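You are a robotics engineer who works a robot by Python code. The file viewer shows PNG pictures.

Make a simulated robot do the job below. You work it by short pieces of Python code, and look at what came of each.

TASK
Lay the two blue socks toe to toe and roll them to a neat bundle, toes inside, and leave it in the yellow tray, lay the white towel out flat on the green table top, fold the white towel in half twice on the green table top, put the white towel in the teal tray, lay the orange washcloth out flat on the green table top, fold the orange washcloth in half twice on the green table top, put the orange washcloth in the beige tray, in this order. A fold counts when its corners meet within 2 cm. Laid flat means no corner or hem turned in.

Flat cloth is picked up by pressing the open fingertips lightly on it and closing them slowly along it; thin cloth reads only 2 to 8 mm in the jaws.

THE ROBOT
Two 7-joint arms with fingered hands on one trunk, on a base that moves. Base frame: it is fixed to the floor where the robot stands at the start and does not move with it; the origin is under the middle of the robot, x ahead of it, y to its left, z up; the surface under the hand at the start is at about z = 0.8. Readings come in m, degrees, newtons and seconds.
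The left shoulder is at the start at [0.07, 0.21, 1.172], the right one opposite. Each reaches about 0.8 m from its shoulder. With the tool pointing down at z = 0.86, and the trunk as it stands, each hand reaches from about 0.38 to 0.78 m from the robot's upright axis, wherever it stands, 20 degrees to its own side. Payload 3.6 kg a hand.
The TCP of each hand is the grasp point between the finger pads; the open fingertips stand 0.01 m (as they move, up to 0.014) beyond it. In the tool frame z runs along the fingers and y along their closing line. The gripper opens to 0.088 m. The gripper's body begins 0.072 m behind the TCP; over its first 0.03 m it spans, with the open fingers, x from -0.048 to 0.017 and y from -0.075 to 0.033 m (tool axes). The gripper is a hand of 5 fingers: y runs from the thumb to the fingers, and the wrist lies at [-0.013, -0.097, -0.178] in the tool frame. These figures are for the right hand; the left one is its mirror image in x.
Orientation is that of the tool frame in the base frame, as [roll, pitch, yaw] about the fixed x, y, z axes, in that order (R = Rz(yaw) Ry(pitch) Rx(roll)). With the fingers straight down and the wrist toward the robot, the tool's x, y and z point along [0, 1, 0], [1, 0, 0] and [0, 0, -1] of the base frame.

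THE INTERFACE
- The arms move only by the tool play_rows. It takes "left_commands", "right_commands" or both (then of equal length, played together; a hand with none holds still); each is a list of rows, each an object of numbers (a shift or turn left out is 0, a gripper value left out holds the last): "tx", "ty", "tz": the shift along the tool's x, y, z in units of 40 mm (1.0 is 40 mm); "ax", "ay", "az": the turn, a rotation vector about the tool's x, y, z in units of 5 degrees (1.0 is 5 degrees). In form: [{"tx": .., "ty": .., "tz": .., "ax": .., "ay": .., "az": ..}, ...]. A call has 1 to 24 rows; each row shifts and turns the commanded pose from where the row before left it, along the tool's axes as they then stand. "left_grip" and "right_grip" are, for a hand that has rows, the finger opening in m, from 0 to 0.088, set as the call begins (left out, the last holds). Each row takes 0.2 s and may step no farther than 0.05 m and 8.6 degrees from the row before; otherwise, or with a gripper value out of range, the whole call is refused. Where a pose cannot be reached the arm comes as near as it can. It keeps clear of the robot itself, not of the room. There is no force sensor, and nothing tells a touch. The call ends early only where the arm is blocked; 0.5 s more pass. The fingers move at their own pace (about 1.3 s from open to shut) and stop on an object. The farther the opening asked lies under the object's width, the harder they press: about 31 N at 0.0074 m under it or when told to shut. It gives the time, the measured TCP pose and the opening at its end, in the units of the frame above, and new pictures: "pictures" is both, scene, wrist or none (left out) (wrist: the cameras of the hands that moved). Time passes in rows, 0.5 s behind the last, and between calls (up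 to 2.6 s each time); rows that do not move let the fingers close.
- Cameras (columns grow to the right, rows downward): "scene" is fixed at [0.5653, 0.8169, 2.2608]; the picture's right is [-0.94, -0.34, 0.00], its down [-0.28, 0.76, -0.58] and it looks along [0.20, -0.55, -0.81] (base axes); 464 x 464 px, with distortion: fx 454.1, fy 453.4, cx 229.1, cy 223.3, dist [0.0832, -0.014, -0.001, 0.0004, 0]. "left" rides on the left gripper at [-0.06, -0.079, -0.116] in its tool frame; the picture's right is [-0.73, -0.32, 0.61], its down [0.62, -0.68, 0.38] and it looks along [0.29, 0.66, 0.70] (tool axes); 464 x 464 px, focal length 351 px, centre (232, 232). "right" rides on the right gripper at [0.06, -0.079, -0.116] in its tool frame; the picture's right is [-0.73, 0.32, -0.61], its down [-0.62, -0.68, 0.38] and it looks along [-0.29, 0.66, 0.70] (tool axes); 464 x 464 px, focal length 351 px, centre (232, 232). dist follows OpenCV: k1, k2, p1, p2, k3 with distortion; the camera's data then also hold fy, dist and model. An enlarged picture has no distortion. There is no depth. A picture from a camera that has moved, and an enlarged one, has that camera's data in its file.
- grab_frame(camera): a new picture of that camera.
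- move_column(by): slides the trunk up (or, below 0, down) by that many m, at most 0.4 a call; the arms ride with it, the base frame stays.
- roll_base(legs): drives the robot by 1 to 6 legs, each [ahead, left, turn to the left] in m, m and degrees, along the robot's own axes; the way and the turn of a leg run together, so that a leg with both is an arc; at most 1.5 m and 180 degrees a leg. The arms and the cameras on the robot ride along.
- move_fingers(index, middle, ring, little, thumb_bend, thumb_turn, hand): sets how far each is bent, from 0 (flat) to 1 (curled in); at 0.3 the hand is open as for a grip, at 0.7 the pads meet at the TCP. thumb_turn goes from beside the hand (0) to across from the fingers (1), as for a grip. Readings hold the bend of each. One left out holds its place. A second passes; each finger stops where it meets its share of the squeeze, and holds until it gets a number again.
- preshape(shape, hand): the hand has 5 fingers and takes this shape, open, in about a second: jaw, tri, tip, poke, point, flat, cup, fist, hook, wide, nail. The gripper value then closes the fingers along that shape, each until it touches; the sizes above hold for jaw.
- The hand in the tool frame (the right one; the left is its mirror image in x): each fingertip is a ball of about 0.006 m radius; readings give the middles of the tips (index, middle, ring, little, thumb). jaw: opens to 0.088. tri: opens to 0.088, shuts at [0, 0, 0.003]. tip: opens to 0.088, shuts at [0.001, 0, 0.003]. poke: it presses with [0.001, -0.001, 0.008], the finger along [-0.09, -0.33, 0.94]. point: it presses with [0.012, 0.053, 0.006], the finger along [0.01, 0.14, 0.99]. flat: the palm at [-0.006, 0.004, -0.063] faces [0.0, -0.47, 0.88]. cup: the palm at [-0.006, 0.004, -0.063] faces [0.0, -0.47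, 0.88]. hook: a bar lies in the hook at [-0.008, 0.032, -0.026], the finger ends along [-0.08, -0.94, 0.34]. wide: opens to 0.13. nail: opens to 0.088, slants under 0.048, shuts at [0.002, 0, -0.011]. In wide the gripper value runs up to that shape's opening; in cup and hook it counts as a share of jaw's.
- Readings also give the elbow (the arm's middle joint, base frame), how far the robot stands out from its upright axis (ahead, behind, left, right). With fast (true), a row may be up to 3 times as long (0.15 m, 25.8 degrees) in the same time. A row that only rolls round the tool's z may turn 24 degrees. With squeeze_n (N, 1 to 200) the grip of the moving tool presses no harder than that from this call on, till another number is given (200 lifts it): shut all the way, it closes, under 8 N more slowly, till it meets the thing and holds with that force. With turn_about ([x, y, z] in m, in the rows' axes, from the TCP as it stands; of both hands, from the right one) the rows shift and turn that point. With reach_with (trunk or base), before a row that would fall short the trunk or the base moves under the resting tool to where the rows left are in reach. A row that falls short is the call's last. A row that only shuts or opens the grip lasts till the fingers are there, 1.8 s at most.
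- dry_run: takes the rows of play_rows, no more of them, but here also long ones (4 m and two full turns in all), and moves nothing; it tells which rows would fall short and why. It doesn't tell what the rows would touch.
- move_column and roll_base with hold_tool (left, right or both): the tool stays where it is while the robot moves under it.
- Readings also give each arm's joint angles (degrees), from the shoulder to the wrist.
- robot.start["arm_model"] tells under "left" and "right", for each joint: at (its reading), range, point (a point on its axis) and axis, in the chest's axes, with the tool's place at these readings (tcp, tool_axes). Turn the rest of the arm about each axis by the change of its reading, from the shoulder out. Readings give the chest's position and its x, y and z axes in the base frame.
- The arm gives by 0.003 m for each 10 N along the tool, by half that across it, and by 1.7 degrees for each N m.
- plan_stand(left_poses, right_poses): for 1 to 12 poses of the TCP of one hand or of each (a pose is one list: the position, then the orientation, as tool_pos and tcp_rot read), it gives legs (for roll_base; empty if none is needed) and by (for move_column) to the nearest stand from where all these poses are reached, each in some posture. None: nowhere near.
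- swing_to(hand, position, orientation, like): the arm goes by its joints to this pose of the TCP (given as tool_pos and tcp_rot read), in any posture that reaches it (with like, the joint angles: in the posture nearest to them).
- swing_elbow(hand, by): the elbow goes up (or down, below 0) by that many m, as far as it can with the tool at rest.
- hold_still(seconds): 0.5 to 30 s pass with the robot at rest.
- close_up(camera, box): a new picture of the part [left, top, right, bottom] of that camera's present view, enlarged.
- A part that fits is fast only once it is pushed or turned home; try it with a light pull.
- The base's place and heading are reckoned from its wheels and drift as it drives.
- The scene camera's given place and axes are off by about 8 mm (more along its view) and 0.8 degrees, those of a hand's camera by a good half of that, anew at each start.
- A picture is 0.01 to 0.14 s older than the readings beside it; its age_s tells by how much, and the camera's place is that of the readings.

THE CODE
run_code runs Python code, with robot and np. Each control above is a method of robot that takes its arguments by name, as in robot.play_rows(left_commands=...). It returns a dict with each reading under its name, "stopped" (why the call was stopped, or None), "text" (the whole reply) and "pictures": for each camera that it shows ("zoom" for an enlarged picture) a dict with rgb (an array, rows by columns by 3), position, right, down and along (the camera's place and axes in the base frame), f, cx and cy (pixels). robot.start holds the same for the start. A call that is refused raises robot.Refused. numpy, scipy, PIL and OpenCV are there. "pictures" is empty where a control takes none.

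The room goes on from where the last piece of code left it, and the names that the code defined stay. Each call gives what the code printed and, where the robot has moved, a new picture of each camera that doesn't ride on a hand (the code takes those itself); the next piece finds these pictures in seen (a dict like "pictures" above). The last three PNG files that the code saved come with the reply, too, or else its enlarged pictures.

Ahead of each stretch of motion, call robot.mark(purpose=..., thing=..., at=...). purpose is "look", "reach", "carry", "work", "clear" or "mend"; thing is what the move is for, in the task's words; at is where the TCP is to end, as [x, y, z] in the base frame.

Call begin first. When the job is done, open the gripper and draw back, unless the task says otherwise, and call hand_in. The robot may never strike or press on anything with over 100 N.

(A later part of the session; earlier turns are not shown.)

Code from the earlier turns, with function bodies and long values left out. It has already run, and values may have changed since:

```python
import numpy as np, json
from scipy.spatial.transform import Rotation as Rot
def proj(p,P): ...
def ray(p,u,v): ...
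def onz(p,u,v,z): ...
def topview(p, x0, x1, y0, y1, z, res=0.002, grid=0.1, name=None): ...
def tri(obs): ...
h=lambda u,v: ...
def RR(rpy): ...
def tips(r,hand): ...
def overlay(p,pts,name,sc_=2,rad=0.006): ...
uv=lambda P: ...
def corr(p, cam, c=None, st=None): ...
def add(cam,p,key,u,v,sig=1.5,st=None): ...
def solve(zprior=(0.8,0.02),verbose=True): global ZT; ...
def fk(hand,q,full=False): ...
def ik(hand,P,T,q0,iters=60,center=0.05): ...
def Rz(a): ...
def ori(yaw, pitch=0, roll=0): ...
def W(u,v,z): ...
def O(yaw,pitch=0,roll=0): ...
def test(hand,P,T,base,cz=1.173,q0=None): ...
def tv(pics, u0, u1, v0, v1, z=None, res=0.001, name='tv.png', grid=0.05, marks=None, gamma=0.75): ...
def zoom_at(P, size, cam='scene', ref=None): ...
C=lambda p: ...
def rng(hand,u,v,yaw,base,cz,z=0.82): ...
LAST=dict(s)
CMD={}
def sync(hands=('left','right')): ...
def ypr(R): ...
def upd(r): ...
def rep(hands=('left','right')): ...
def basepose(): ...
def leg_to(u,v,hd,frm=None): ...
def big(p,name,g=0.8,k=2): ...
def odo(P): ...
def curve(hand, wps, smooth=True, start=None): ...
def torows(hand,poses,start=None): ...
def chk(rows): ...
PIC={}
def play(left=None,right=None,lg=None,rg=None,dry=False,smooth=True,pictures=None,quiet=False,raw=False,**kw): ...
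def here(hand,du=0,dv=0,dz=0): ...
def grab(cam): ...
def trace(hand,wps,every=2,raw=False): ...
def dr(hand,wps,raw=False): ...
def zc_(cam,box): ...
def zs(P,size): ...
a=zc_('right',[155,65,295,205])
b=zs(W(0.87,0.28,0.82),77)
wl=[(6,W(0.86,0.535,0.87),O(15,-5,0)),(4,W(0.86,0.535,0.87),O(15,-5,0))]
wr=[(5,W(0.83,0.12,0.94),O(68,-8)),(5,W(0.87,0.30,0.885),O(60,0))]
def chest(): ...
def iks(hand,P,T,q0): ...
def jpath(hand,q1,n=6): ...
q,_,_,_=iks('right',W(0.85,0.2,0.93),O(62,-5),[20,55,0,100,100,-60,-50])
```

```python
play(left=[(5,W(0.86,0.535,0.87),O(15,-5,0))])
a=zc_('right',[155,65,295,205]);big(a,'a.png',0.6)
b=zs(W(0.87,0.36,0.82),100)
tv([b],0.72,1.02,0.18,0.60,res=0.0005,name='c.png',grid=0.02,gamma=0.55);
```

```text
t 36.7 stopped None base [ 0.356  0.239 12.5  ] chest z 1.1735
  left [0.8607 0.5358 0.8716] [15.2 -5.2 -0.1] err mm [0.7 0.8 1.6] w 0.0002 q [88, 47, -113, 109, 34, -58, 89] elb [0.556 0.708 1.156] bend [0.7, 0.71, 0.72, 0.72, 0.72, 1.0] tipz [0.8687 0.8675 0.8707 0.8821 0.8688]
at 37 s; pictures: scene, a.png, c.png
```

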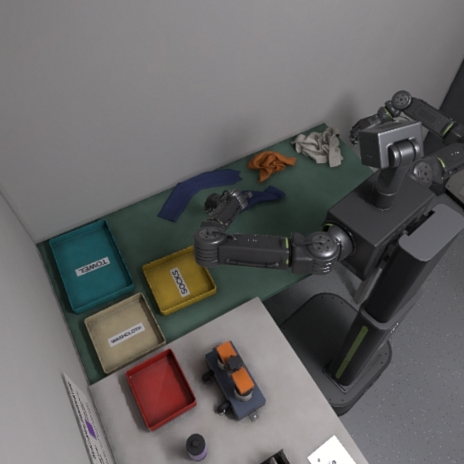

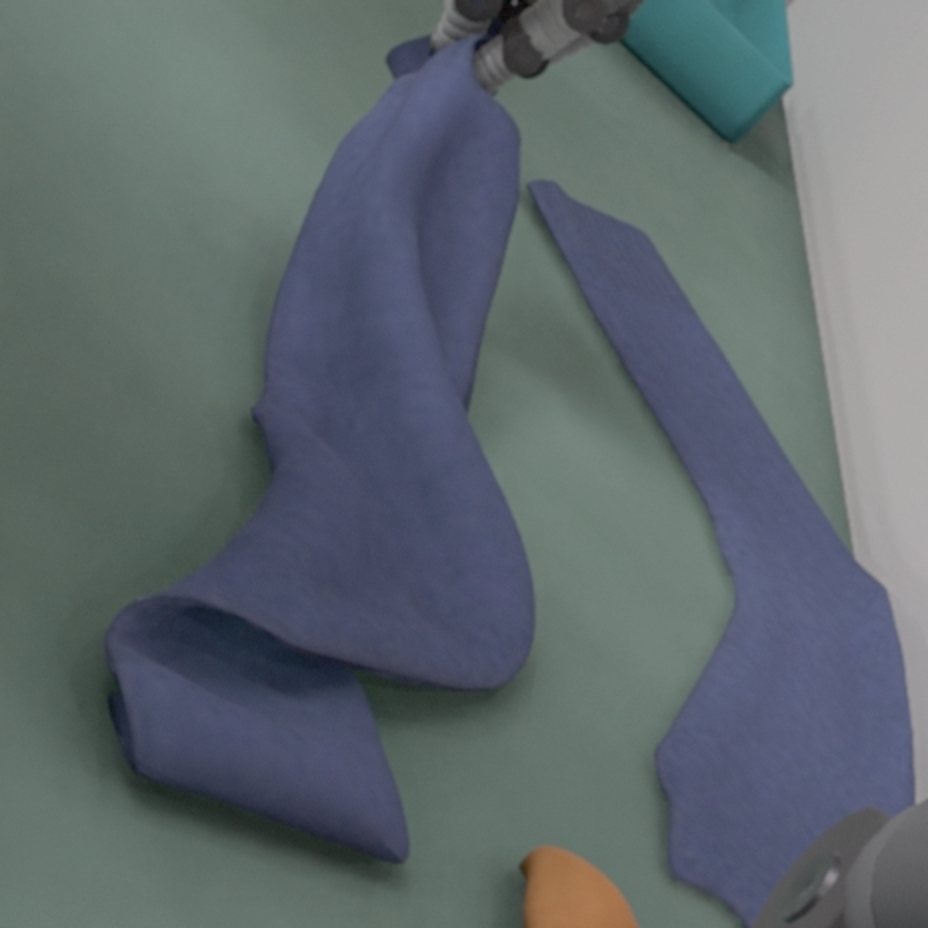

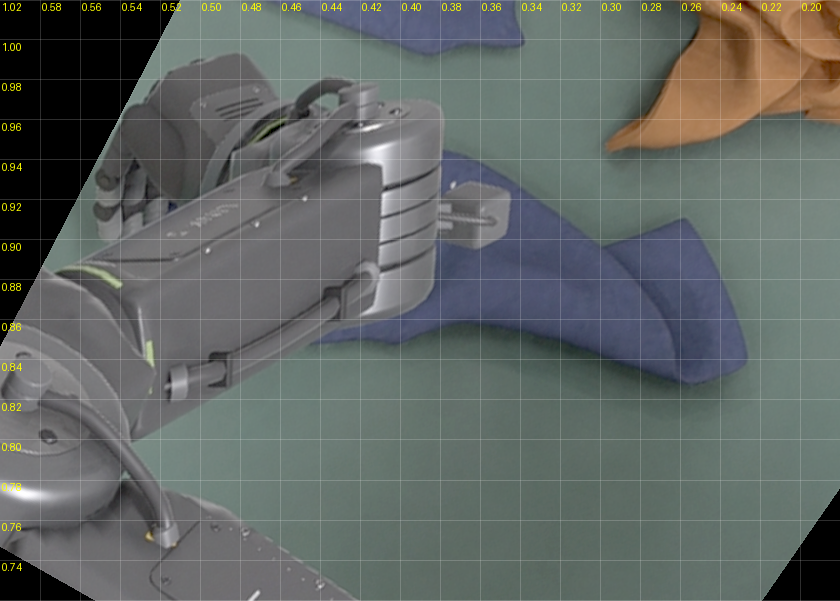

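```python
def swing(hand,P,T,q0,dry=False):
    q,ep,er,el=iks(hand,P,T,q0)
    if dry: print(q.round(0),ep,er,el);jpath(hand,q);return
    r=upd(robot.swing_to(hand=hand,position=[float(x) for x in P],orientation=[float(x) for x in Rot.from_matrix(T).as_euler('xyz',degrees=True)],like=[float(x) for x in q]))
    CMD[hand]=(np.array(P),T);rep((hand,));return r
swing('right',W(0.875,0.31,0.875),O(55,0),[45,50,-45,110,67,-58,5],dry=True)
swing('right',W(0.875,0.31,0.875),O(55,0),[45,50,-45,110,67,-58,5])
big(grab('right'),'a.png',0.6)
overlay(PIC['right'],np.array([W(0.893,0.355,0.803)+k*0.026*W(np.cos(.96),np.sin(.96),0) for k in(-1,0,1)]),'a.png',rad=0.003)
```

```text
[ 60.  36. -74. 103.  52. -59.  25.] 2.2898349882893854e-16 8.787255800696157e-15 [ 0.732 -0.053  1.049]
0.0 [ 0.795 -0.069  0.982] [ 77.9 -12.1   0. ] elb [ 0.493 -0.252  1.111]
0.2 [ 0.803 -0.044  0.913] [64.3 -9.1 11.3] elb [ 0.502 -0.233  1.055]
0.4 [0.822 0.032 0.863] [56.6 -5.2 19. ] elb [ 0.541 -0.2    1.007]
0.6 [0.843 0.135 0.845] [53.7 -1.1 20.3] elb [ 0.603 -0.155  0.985]
0.8 [0.859 0.236 0.854] [53.8  1.1 13.7] elb [ 0.672 -0.104  0.999]
1.0 [0.875 0.31  0.875] [55. -0.  0.] elb [ 0.732 -0.053  1.049]
t 40.4 stopped None base [ 0.356  0.239 12.5  ] chest z 1.1731
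  right [0.8757 0.3103 0.8745] [54.8  0.2  0.3] err mm [ 0.7  0.3 -0.5] w 0.0396 q [59, 36, -72, 104, 52, -60, 24] elb [ 0.73  -0.053  1.045] bend [0.52, 0.52, 0.52, 0.51, 0.51, 1.0] tipz [0.8708 0.8716 0.8737 0.8845 0.8729]
at 40 s; pictures: scene, a.png
```

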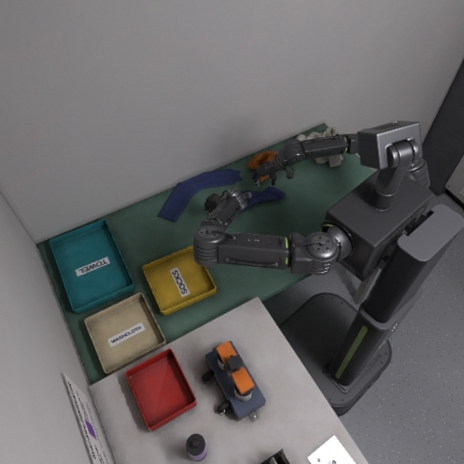

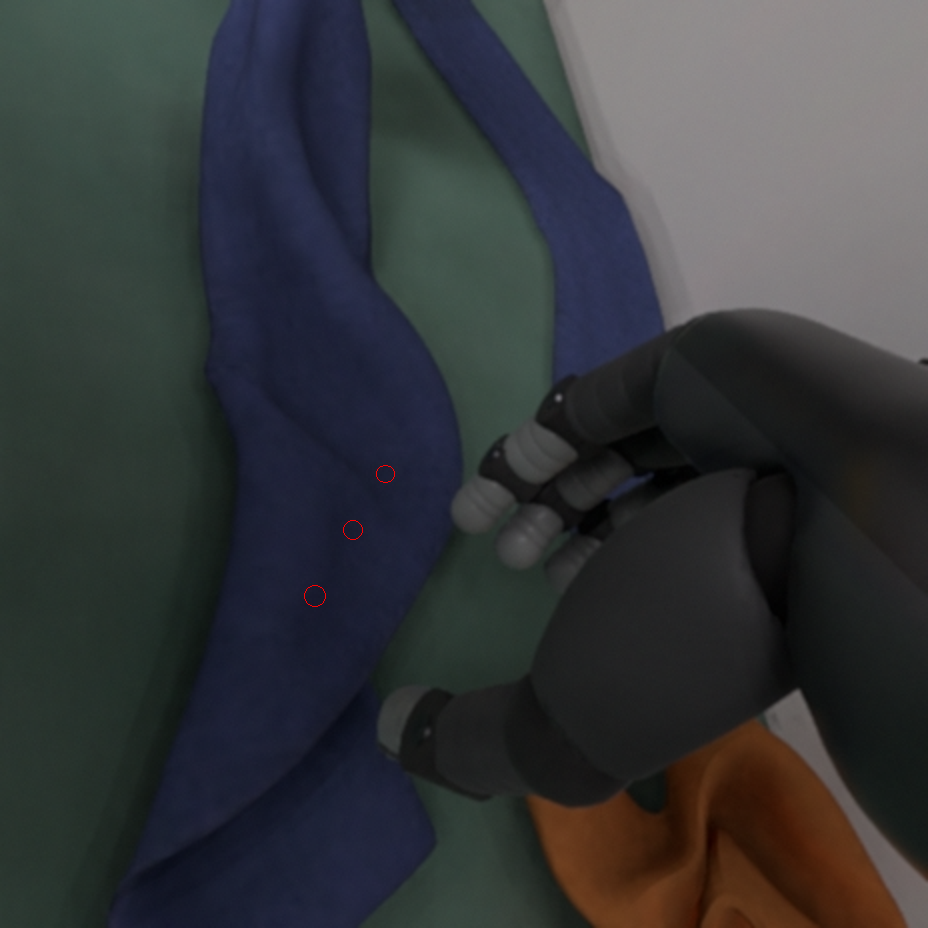

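```python
p=W(0.886,0.357,0.809)
play(right=[(3,W(0.885,0.354,0.835),O(55)),(3,p,O(55))])
play(right=[(5,p,O(55))],rg=0.0)
wr=[(4,W(0.86,0.32,0.93),O(55,-5)),(6,W(0.765,0.175,1.0),O(52,-12))]
wl=[(4,W(0.85,0.50,0.93),O(12,-8)),(6,W(0.78,0.365,0.985),O(-5,-15))]
play(left=wl,right=wr,dry=True);
```

```text
t 42.1 stopped None base [ 0.356  0.239 12.5  ] chest z 1.1726
  right [0.8854 0.3572 0.8123] [54.9 -0.1  0. ] err mm [-0.6  0.2  3.3] w 0.0392 q [55, 25, -75, 89, 45, -54, 23] elb [ 0.726 -0.     1.014] bend [0.52, 0.52, 0.52, 0.51, 0.5, 1.0] tipz [0.8087 0.8095 0.8117 0.8227 0.8101]
t 43.8 stopped None base [ 0.356  0.239 12.5  ] chest z 1.1729
  right [0.8861 0.3583 0.8129] [54.9 -0.   0. ] err mm [0.1 1.3 3.9] w 0.0 q [55, 25, -75, 89, 46, -54, 22] elb [ 0.726 -0.     1.014] bend [0.71, 0.71, 0.71, 0.7, 0.68, 1.0] tipz [0.8108 0.8086 0.8109 0.8228 0.8094]
{'left': [0.035, 3.062], 'right': [0.038, 1.269]} 10 rows
right hand would fall short: row 10 (row 10: joint 4 at its end (1 is at the shoulder); short by 0.023 m and 1.0 degrees; the last pose is in reach with the trunk moved by 0.1 m; with reach_with the robot looks for a place from which the rows are in reach)
left fingertips at the last pose, as now bent (base frame): [[0.829, -0.228, 0.983], [0.841, -0.219, 0.982], [0.847, -0.206, 0.984], [0.855, -0.196, 0.995], [0.829, -0.216, 0.982]]
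right fingertips at the last pose, as now bent (base frame): [[0.697, -0.353, 0.998], [0.702, -0.366, 0.996], [0.703, -0.38, 0.999], [0.711, -0.392, 1.011], [0.685, -0.362, 0.994]]
at 44 s; pictures: scene
```

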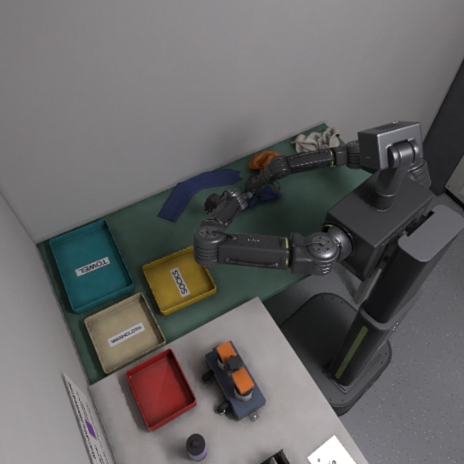

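```python
wr=[(4,W(0.86,0.33,0.93),O(55,0)),(6,W(0.775,0.205,0.995),O(50,8))]
wl=[(4,W(0.85,0.51,0.92),O(12,-8)),(6,W(0.79,0.40,0.97),O(0,-15))]
d=play(left=wl,right=wr,dry=True);assert 'every' in d['text']
play(left=wl,right=wr,pictures='wrist');big(PIC['right'],'a.png',0.6);big(PIC['left'],'b.png',0.6)
big(zs(W(0.8,0.25,0.9),110),'c.png',0.6)
```

```text
{'left': [0.029, 2.314], 'right': [0.038, 1.572]} 10 rows
every row is in reach
left fingertips at the last pose, as now bent (base frame): [[0.859, -0.208, 0.968], [0.871, -0.198, 0.968], [0.876, -0.185, 0.969], [0.883, -0.173, 0.98], [0.859, -0.196, 0.967]]
right fingertips at the last pose, as now bent (base frame): [[0.724, -0.335, 0.992], [0.729, -0.349, 0.991], [0.727, -0.364, 0.995], [0.733, -0.376, 1.005], [0.716, -0.344, 0.994]]
t 47.5 stopped None base [ 0.356  0.239 12.5  ] chest z 1.173
  left [0.7902 0.4009 0.9694] [  0.2 -15.1   0.1] err mm [ 0.2  0.9 -0.6] w 0.0002 q [96, 41, -109, 136, 28, -76, 97] elb [0.583 0.686 1.19 ] bend [0.7, 0.71, 0.72, 0.72, 0.72, 1.0] tipz [0.9668 0.9665 0.9684 0.9796 0.9657]
  right [0.776  0.2052 0.9944] [49.9  7.9 -0.2] err mm [ 1.   0.2 -0.6] w 0.0 q [86, 58, -83, 135, 72, -72, 42] elb [ 0.706 -0.149  1.161] bend [0.71, 0.71, 0.72, 0.72, 0.69, 1.0] tipz [0.992  0.9899 0.9948 1.0047 0.993 ]
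at 49 s; pictures: scene, a.png, b.png, c.png
```

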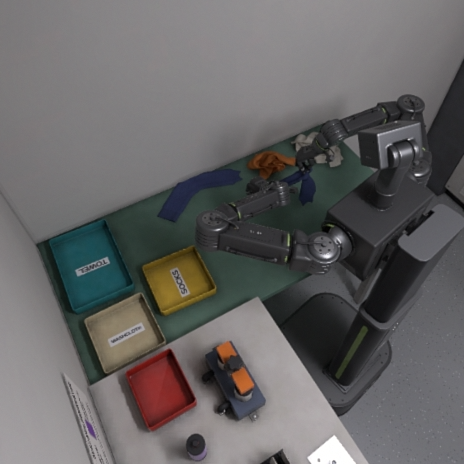

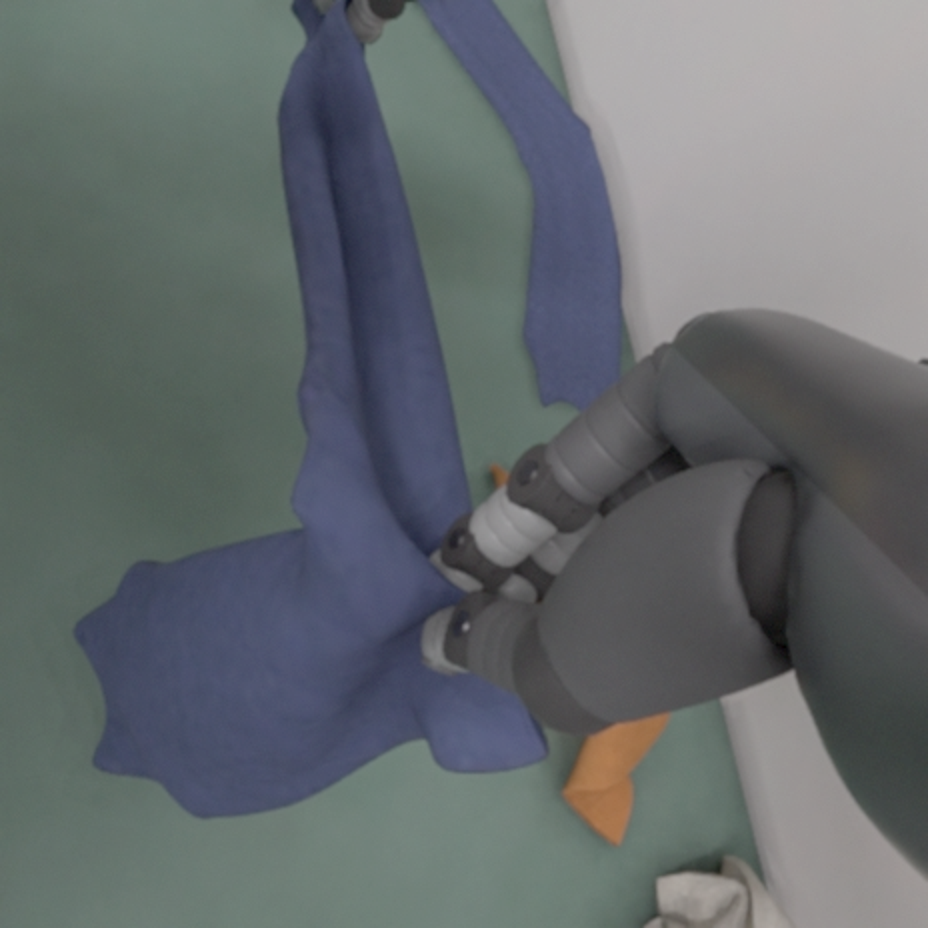

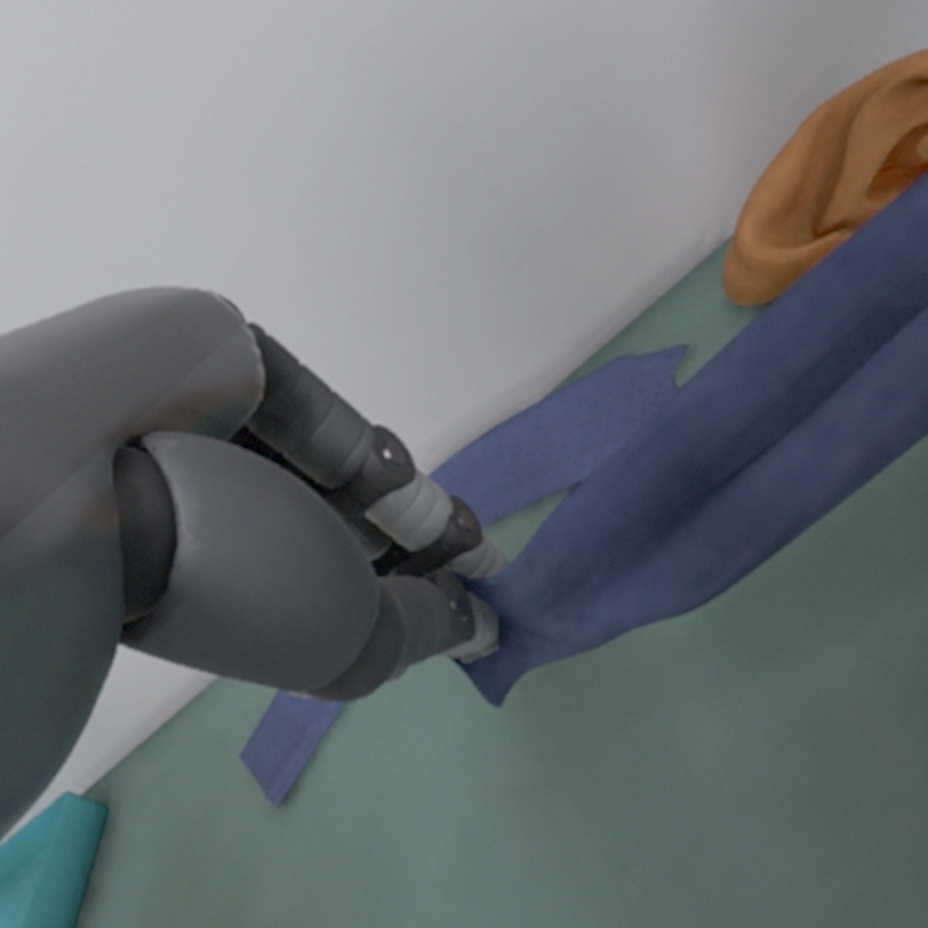

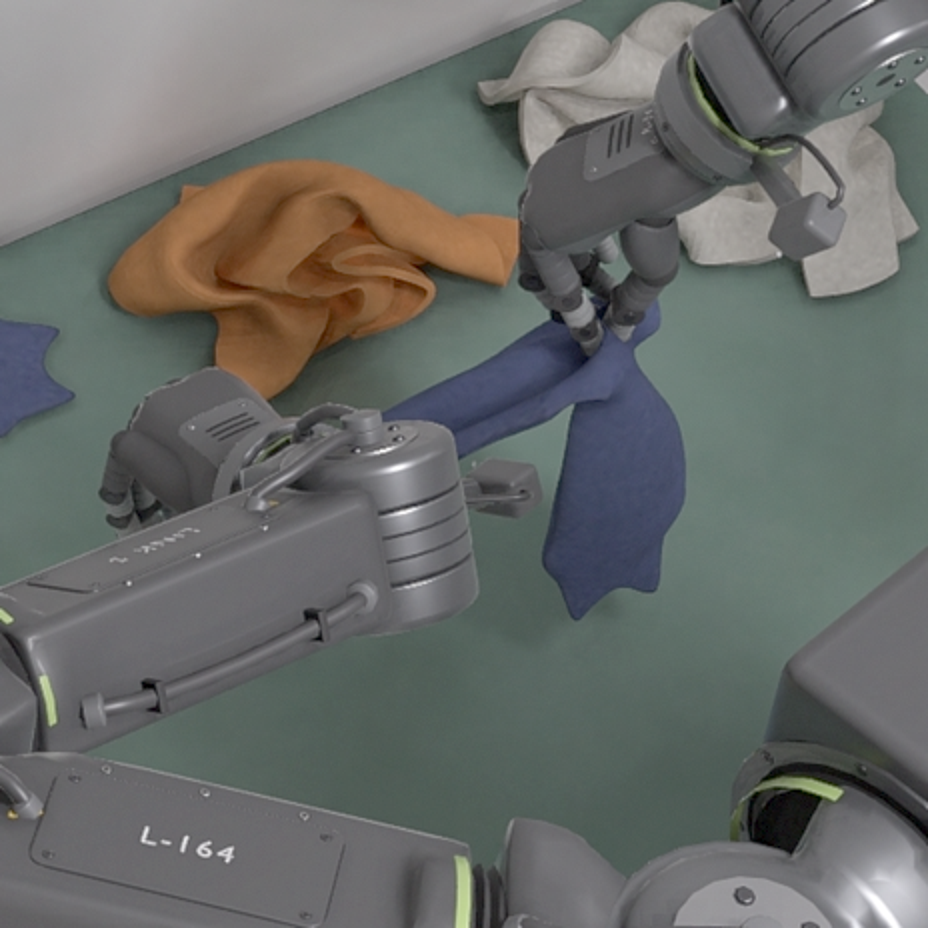

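```python
zz=zs(W(0.8,0.25,0.9),110)
print([uv(tri([(PIC['right'],*h(*a)),(zz,*h(*b))])[0]) for a,b in [((75,632),(577,618)),((95,765),(657,590))]])
wr=[(3,W(0.785,0.205,0.965),O(66,8)),(4,W(0.825,0.245,0.895),O(62,4)),(5,W(0.865,0.305,0.818),O(48,0))]
wl=[(3,W(0.785,0.395,0.945),O(3,-14)),(4,W(0.82,0.44,0.885),O(5,-8)),(5,W(0.87,0.505,0.822),O(2,0))]
d=play(left=wl,right=wr,dry=True)
```

```text
[array([0.725, 0.226, 0.851]), array([0.728, 0.181, 0.843])]
{'left': [0.025, 1.709], 'right': [0.026, 5.333]} 12 rows
every row is in reach
left fingertips at the last pose, as now bent (base frame): [[0.988, -0.179, 0.82], [0.999, -0.169, 0.819], [1.004, -0.155, 0.822], [1.013, -0.145, 0.833], [0.988, -0.168, 0.821]]
right fingertips at the last pose, as now bent (base frame): [[0.859, -0.316, 0.815], [0.863, -0.33, 0.814], [0.86, -0.345, 0.818], [0.864, -0.358, 0.828], [0.852, -0.324, 0.816]]
at 51 s; pictures: scene, 099_zoom.png
```

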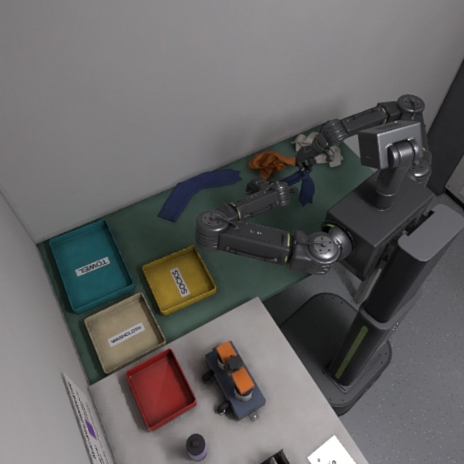

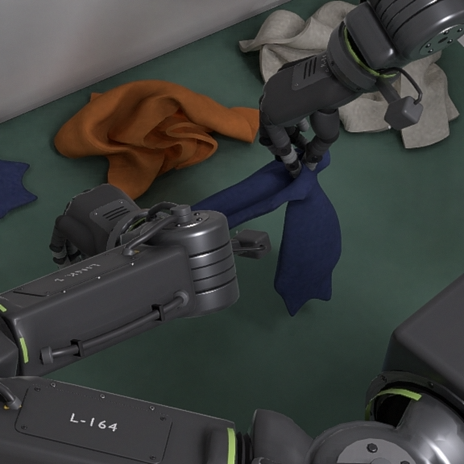

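```python
robot.mark(purpose='carry',thing='blue sock',at=W(0.865,0.305,0.818).tolist())
play(left=wl,right=wr,pictures='wrist');big(PIC['right'],'a.png',0.6)
b=zs(W(0.83,0.33,0.82),130);tv([b],0.66,1.02,0.12,0.60,res=0.0006,name='c.png',grid=0.02,gamma=0.55);
```

```text
t 54.2 stopped None base [ 0.356  0.239 12.5  ] chest z 1.1716
  left [0.8701 0.5032 0.8235] [ 2.1 -0.2  0.1] err mm [ 0.1 -1.8  1.5] w 0.0002 q [89, 39, -121, 100, 39, -44, 81] elb [0.59  0.681 1.156] bend [0.71, 0.7, 0.72, 0.72, 0.72, 1.0] tipz [0.8205 0.8195 0.8227 0.8342 0.8214]
  right [0.8631 0.3049 0.8177] [48.2  0.1  0. ] err mm [-1.9 -0.1 -0.3] w 0.0 q [64, 36, -89, 103, 41, -52, 44] elb [ 0.734 -0.056  1.056] bend [0.71, 0.7, 0.72, 0.72, 0.69, 1.0] tipz [0.8154 0.8137 0.8177 0.828  0.8156]
at 54 s; pictures: scene, a.png, c.png
```

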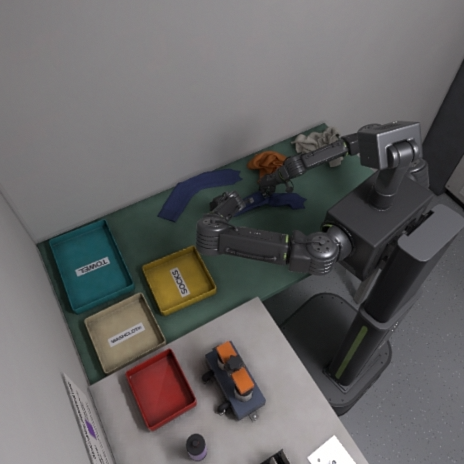

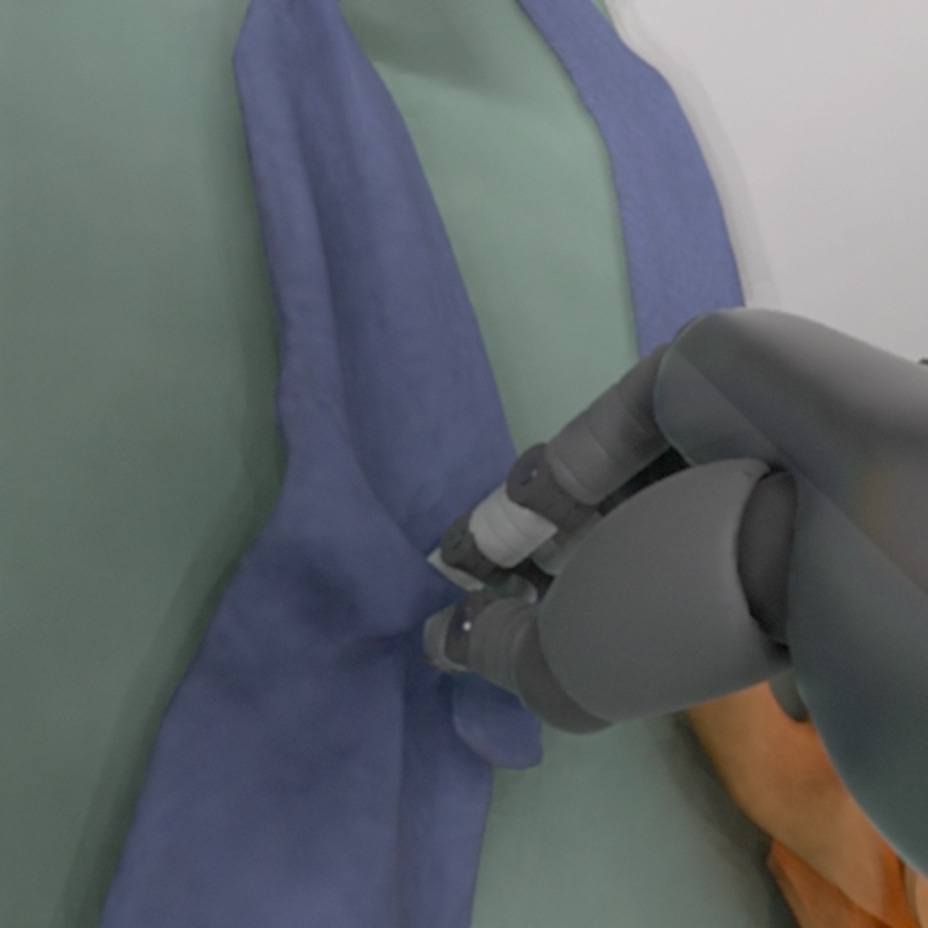

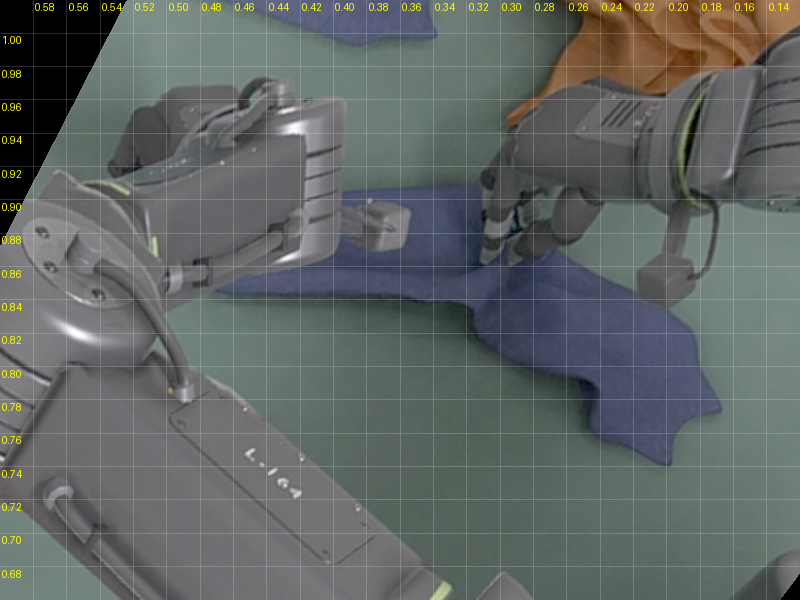

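```python
robot.mark(purpose='work',thing='blue sock (lay flat)',at=W(0.885,0.555,0.816).tolist())
wr=[(2,here('right'),O(48)),(4,W(0.875,0.30,0.89),O(50,-5)),(3,W(0.90,0.30,0.93),O(52,-10))]
wl=[(4,here('left'),O(2)),(5,W(0.882,0.548,0.818),O(2))]
play(left=wl,right=wr,rg=0.045,pictures='wrist');big(PIC['right'],'a.png',0.6)
b=zs(W(0.83,0.36,0.82),130);tv([b],0.66,1.02,0.12,0.62,res=0.0006,name='c.png',grid=0.02,gamma=0.55);
```

```text
t 58.1 stopped None base [ 0.356  0.239 12.5  ] chest z 1.1677
  left [0.8827 0.5469 0.8186] [ 2.  -0.3  0.1] err mm [ 0.7 -1.1  0.6] w 0.0002 q [91, 41, -124, 94, 44, -36, 75] elb [0.581 0.691 1.158] bend [0.71, 0.7, 0.72, 0.72, 0.72, 1.0] tipz [0.8156 0.8146 0.8178 0.8293 0.8165]
  right [0.8989 0.3014 0.9295] [ 51.9 -10.1   0. ] err mm [-1.1  1.4 -0.5] w 0.0448 q [74, 44, -84, 109, 51, -48, 37] elb [ 0.738 -0.088  1.104] bend [0.5, 0.5, 0.5, 0.5, 0.5, 1.0] tipz [0.9321 0.9314 0.9349 0.9445 0.9227]
at 58 s; pictures: scene, a.png, c.png
```

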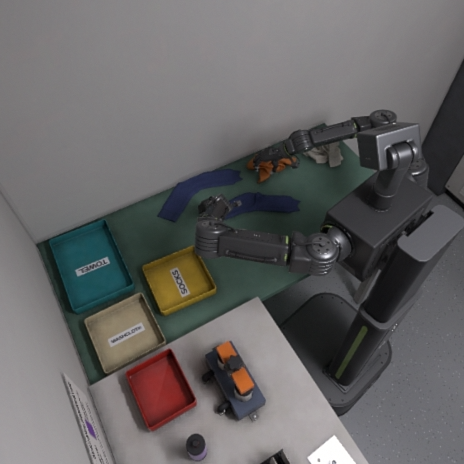

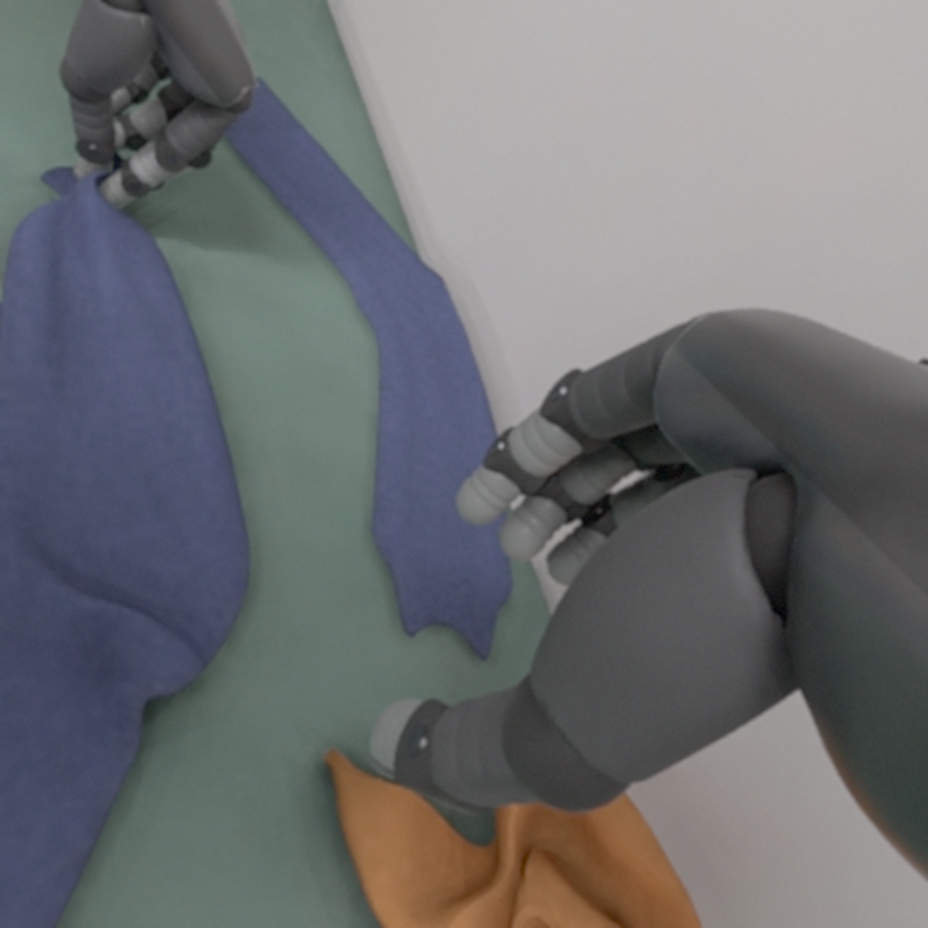

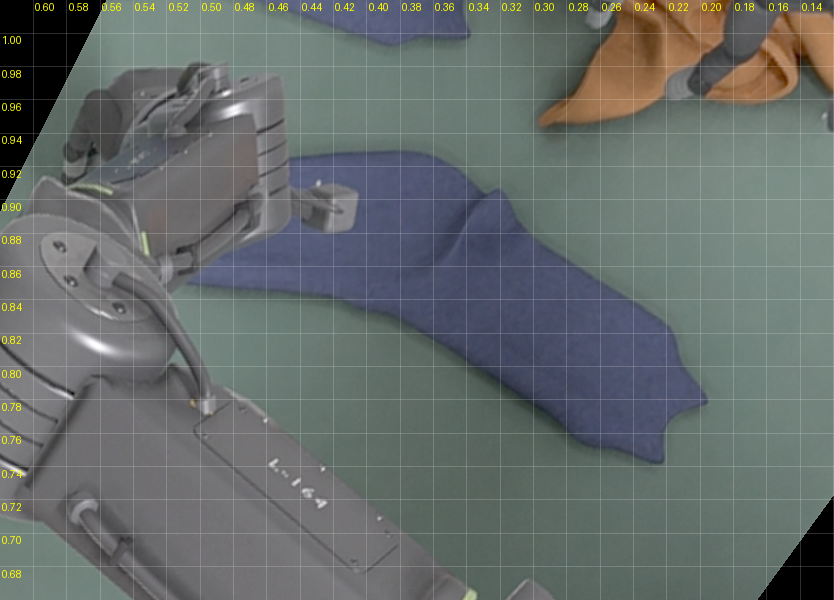

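```python
wl=[(3,W(0.858,0.54,0.855),O(12)),(4,W(0.828,0.545,0.813),O(18))]
play(left=wl,quiet=True)
robot.mark(purpose='reach',thing='second blue sock (cuff)',at=W(0.98,0.69,0.81).tolist())
wl=[(3,here('left'),O(18)),(3,W(0.84,0.56,0.875),O(20,-3)),(5,W(0.955,0.675,0.885),O(32,-18))]
t=dr('left',wl);print(t);assert 'every' in t
play(left=wl,lg=0.05,pictures='wrist');big(PIC['left'],'a.png',0.6)
b=zs(W(0.88,0.42,0.82),160);tv([b],0.70,1.12,0.15,0.78,res=0.0006,name='c.png',grid=0.02,gamma=0.55);big(grab('right'),'b.png',0.6)
```

```text
every row is in reach
t 63.6 stopped None base [ 0.356  0.239 12.5  ] chest z 1.168
  left [0.954  0.6749 0.8861] [ 32.1 -18.   -0.1] err mm [-1.  -0.1  1.1] w 0.0481 q [90, 43, -117, 83, 28, -50, 98] elb [0.576 0.697 1.156] bend [0.48, 0.47, 0.47, 0.47, 0.49, 1.0] tipz [0.8927 0.8933 0.896  0.9058 0.8752]
at 64 s; pictures: scene, a.png, c.png, b.png
```

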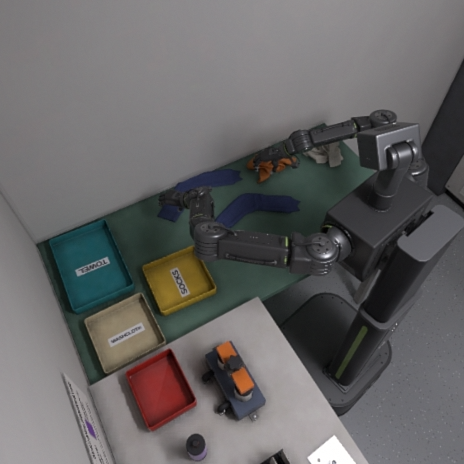

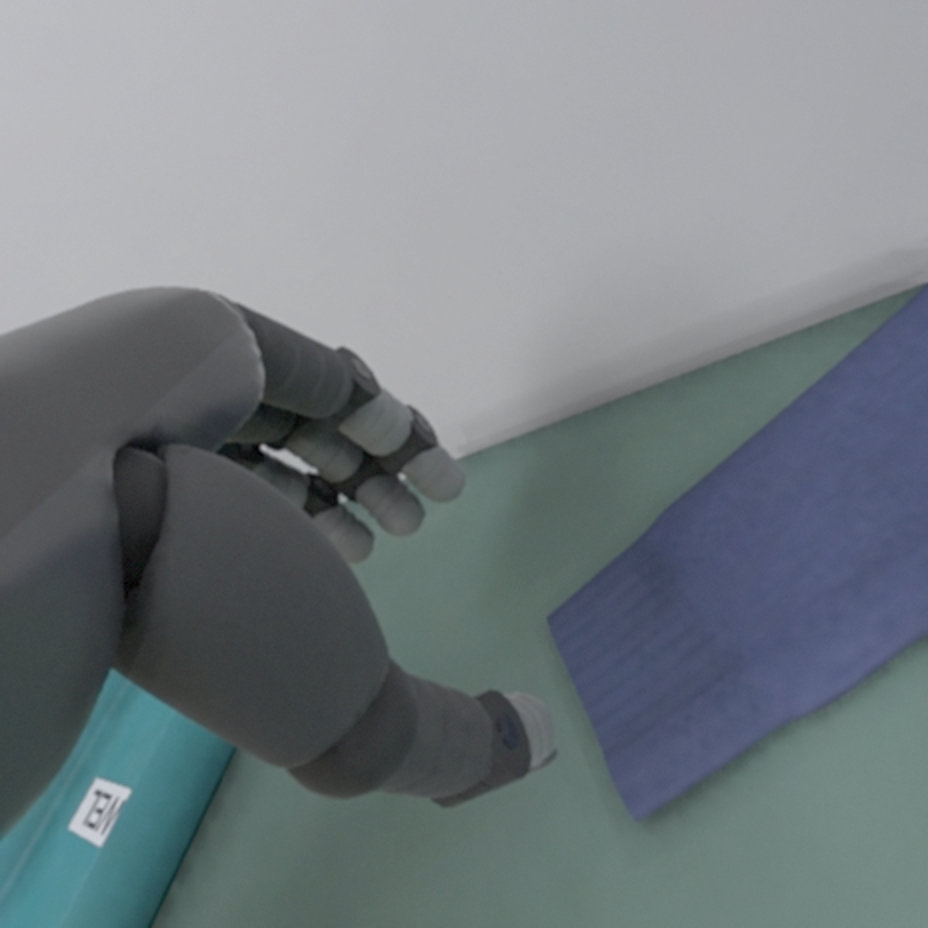

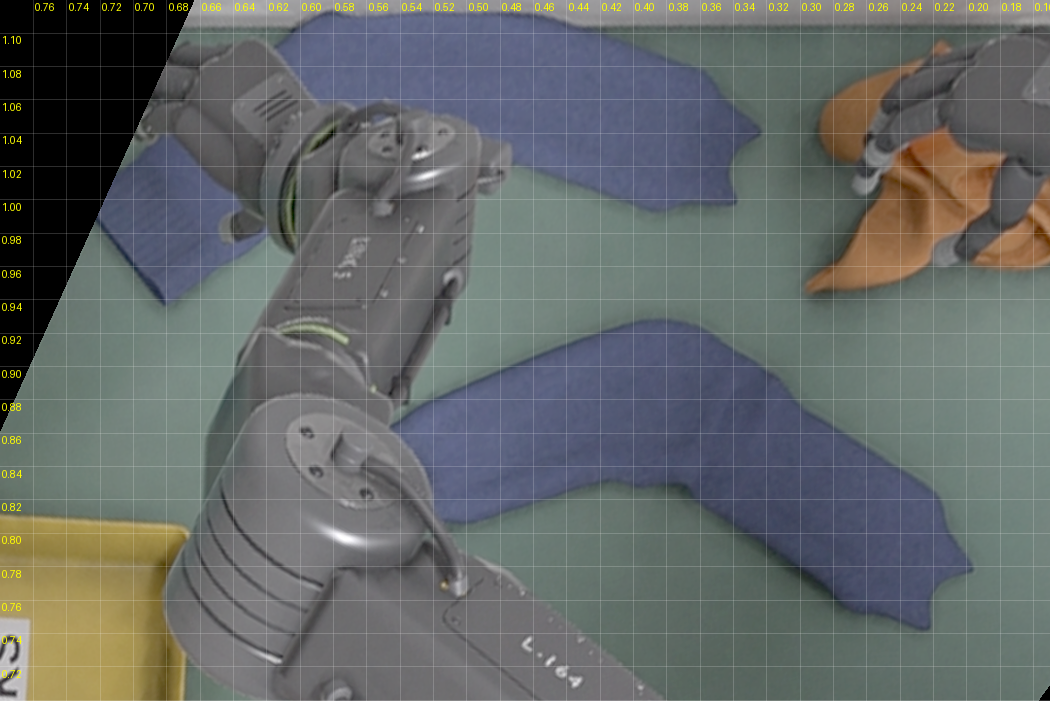

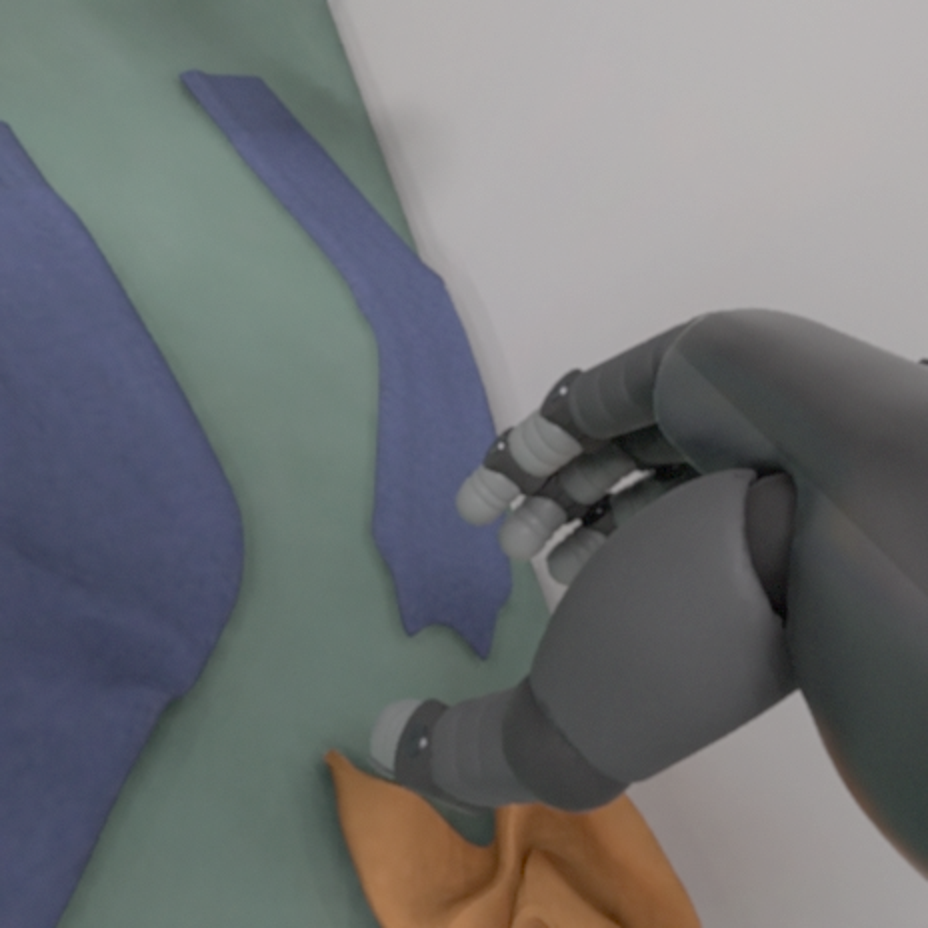

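```python
def pt(p,u,v,z=0.802): return uv(onz(p,*h(u,v),z))[:2]
print('A cuff corner',pt(PIC['right'],6,123),'B toe',pt(PIC['right'],410,636),pt(PIC['right'],485,659),'B cuff',pt(PIC['left'],547,620),pt(PIC['left'],640,821),pt(PIC['right'],180,75),pt(PIC['right'],261,78))
wl=[(4,W(0.979,0.690,0.835),O(38,-3)),(3,W(0.980,0.691,0.809),O(38,0))]
wr=[(4,W(1.022,0.36,0.85),O(62,-3,-8)),(3,W(1.030,0.365,0.8095),O(62,0,-8))]
play(left=wl,right=wr,dry=True);
```

```text
A cuff corner [0.851 0.577] B toe [1.001 0.34 ] [1.043 0.326] B cuff [0.999 0.73 ] [0.937 0.681] [0.938 0.682] [0.998 0.728]
{'left': [0.018, 4.037], 'right': [0.054, 3.561]} 7 rows
every row is in reach
left fingertips at the last pose, as now bent (base frame): [[1.224, -0.107, 0.808], [1.226, -0.093, 0.808], [1.226, -0.08, 0.81], [1.229, -0.067, 0.82], [1.164, -0.1, 0.808]]
right fingertips at the last pose, as now bent (base frame): [[1.048, -0.368, 0.806], [1.053, -0.38, 0.808], [1.059, -0.392, 0.813], [1.065, -0.401, 0.824], [0.997, -0.393, 0.807]]
at 64 s; pictures: scene
```

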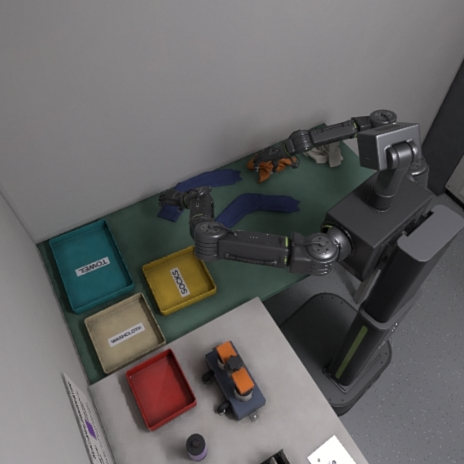

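```python
robot.mark(purpose='reach',thing='second blue sock (toe and cuff)',at=W(1.030,0.365,0.81).tolist())
wl=[(5,W(0.979,0.690,0.835),O(38,-3)),(3,W(0.980,0.691,0.8095),O(38,0))]
wr=[(5,W(1.022,0.36,0.85),O(62,-3,-8)),(3,W(1.030,0.366,0.8095),O(62,0,-8))]
play(left=wl,right=wr,lg=0.04,rg=0.032,pictures='wrist');big(PIC['right'],'a.png',0.6);big(PIC['left'],'b.png',0.6)
```

```text
t 65.8 stopped None base [ 0.356  0.239 12.5  ] chest z 1.1726
  left [0.9802 0.6906 0.8109] [38.2 -0.4 -0.2] err mm [ 0.2 -0.4  1.4] w 0.0401 q [80, 27, -113, 45, 65, -41, 67] elb [0.625 0.632 1.11 ] bend [0.52, 0.52, 0.52, 0.52, 0.51, 1.0] tipz [0.8079 0.8089 0.8109 0.8206 0.809 ]
  right [1.0277 0.3672 0.8115] [61.9 -0.4 -7.7] err mm [-2.3  1.2  2. ] w 0.0317 q [70, 7, -85, 39, 82, -38, -23] elb [0.754 0.102 1.064] bend [0.56, 0.56, 0.55, 0.55, 0.56, 1.0] tipz [0.8079 0.8093 0.8148 0.826  0.8098]
at 66 s; pictures: scene, a.png, b.png
```

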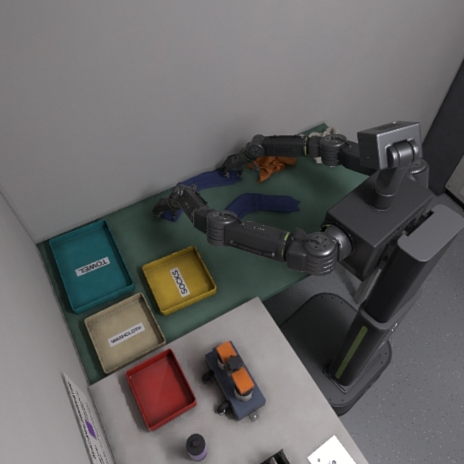

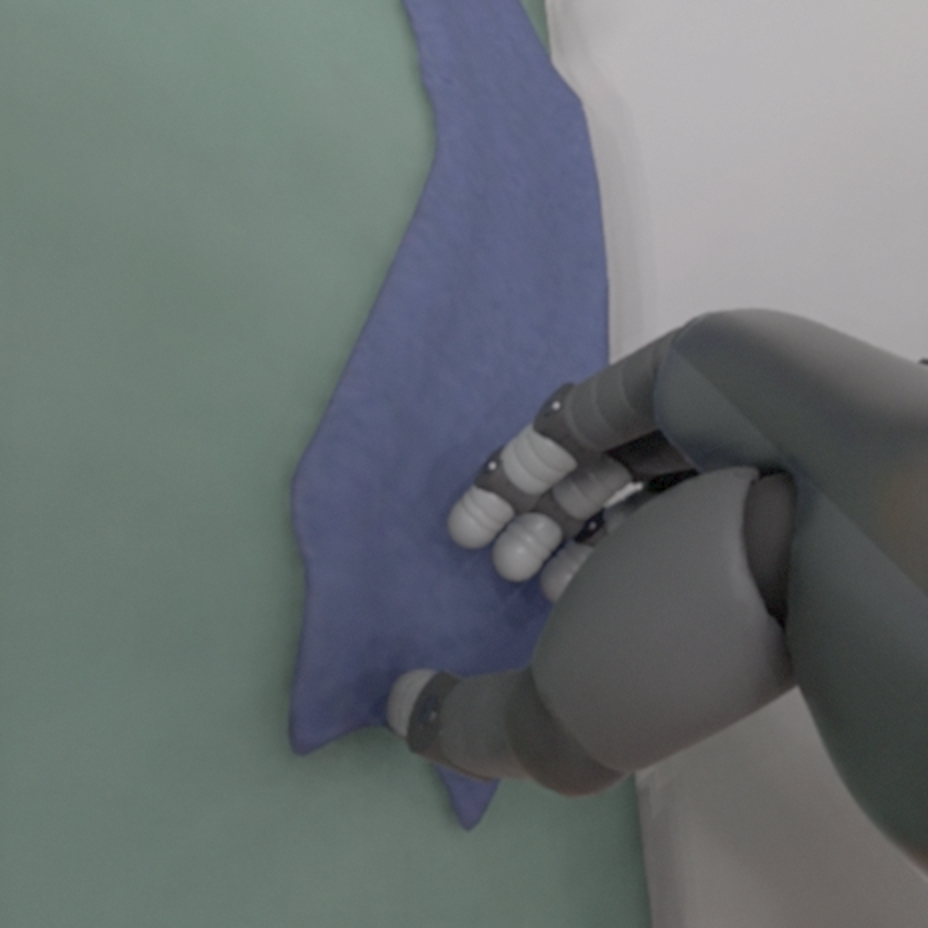

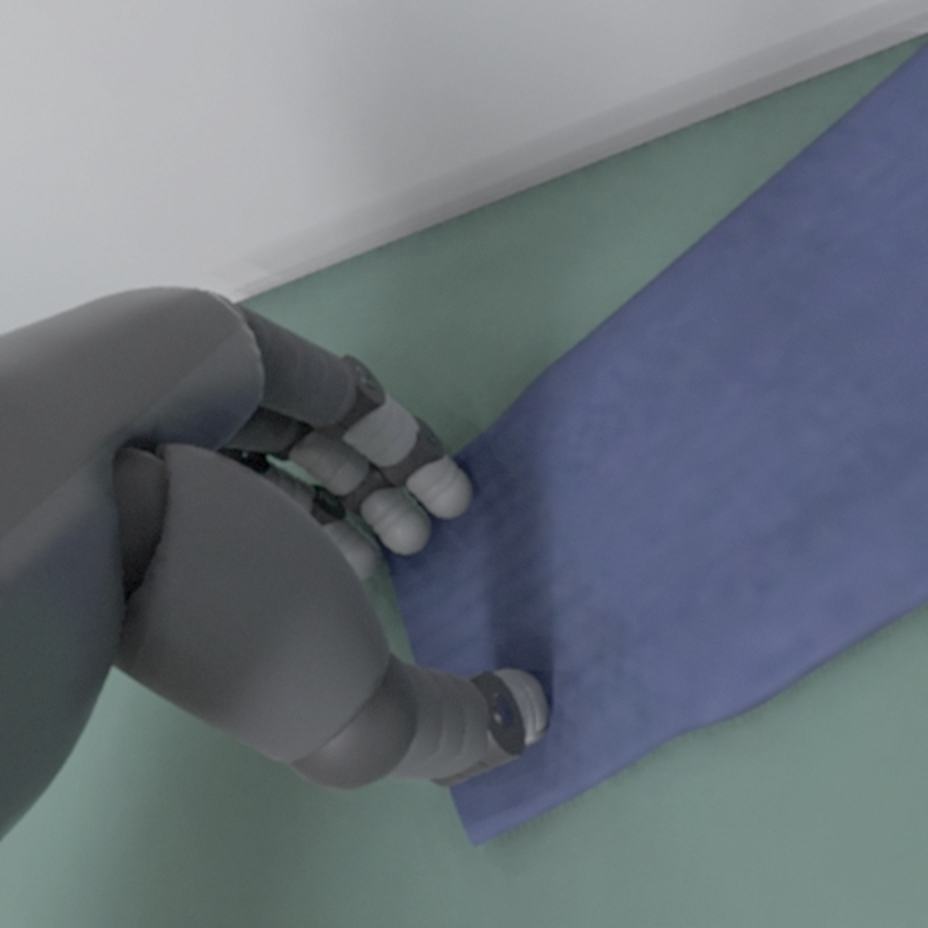

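```python
play(left=[(5,here('left',0,0,-0.0005),O(38))],right=[(5,here('right',0,0,-0.0005),O(62,0,-8))],lg=0,rg=0,quiet=True)
robot.mark(purpose='carry',thing='second blue sock',at=W(0.787,0.252,0.82).tolist())
wl=[(4,W(0.965,0.675,0.88),O(34,-6)),(5,W(0.885,0.575,0.925),O(20,-6))]
wr=[(4,W(1.005,0.36,0.88),O(58,-4,-8)),(5,W(0.865,0.27,0.925),O(48,0,-8))]
d=play(left=wl,right=wr,dry=True);assert 'every' in d['text']
play(left=wl,right=wr,pictures='wrist');big(PIC['right'],'a.png',0.6);big(PIC['left'],'b.png',0.6);big(zs(W(0.85,0.4,0.85),140),'c.png',0.6)
```

```text
{'left': [0.036, 2.8], 'right': [0.047, 2.255]} 9 rows
every row is in reach
left fingertips at the last pose, as now bent (base frame): [[1.049, -0.136, 0.923], [1.055, -0.123, 0.924], [1.057, -0.109, 0.925], [1.061, -0.095, 0.936], [1.037, -0.126, 0.922]]
right fingertips at the last pose, as now bent (base frame): [[0.841, -0.344, 0.92], [0.842, -0.359, 0.921], [0.838, -0.372, 0.927], [0.841, -0.383, 0.94], [0.828, -0.351, 0.921]]
t 70.2 stopped None base [ 0.356  0.239 12.5  ] chest z 1.1702
  left [0.8838 0.5744 0.9251] [20.1 -6.1 -0.1] err mm [-1.2 -0.6  0.1] w 0.0001 q [100, 48, -117, 106, 44, -58, 86] elb [0.551 0.713 1.196] bend [0.68, 0.71, 0.72, 0.72, 0.7, 1.0] tipz [0.9219 0.9223 0.9248 0.9354 0.9215]
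  right [0.8648 0.2703 0.9236] [48.   0.2 -7.9] err mm [-0.2  0.3 -1.4] w 0.0 q [78, 43, -89, 118, 48, -65, 44] elb [ 0.744 -0.085  1.125] bend [0.68, 0.69, 0.72, 0.72, 0.7, 1.0] tipz [0.9188 0.9196 0.9264 0.9385 0.9223]
at 71 s; pictures: scene, a.png, b.png, c.png
```

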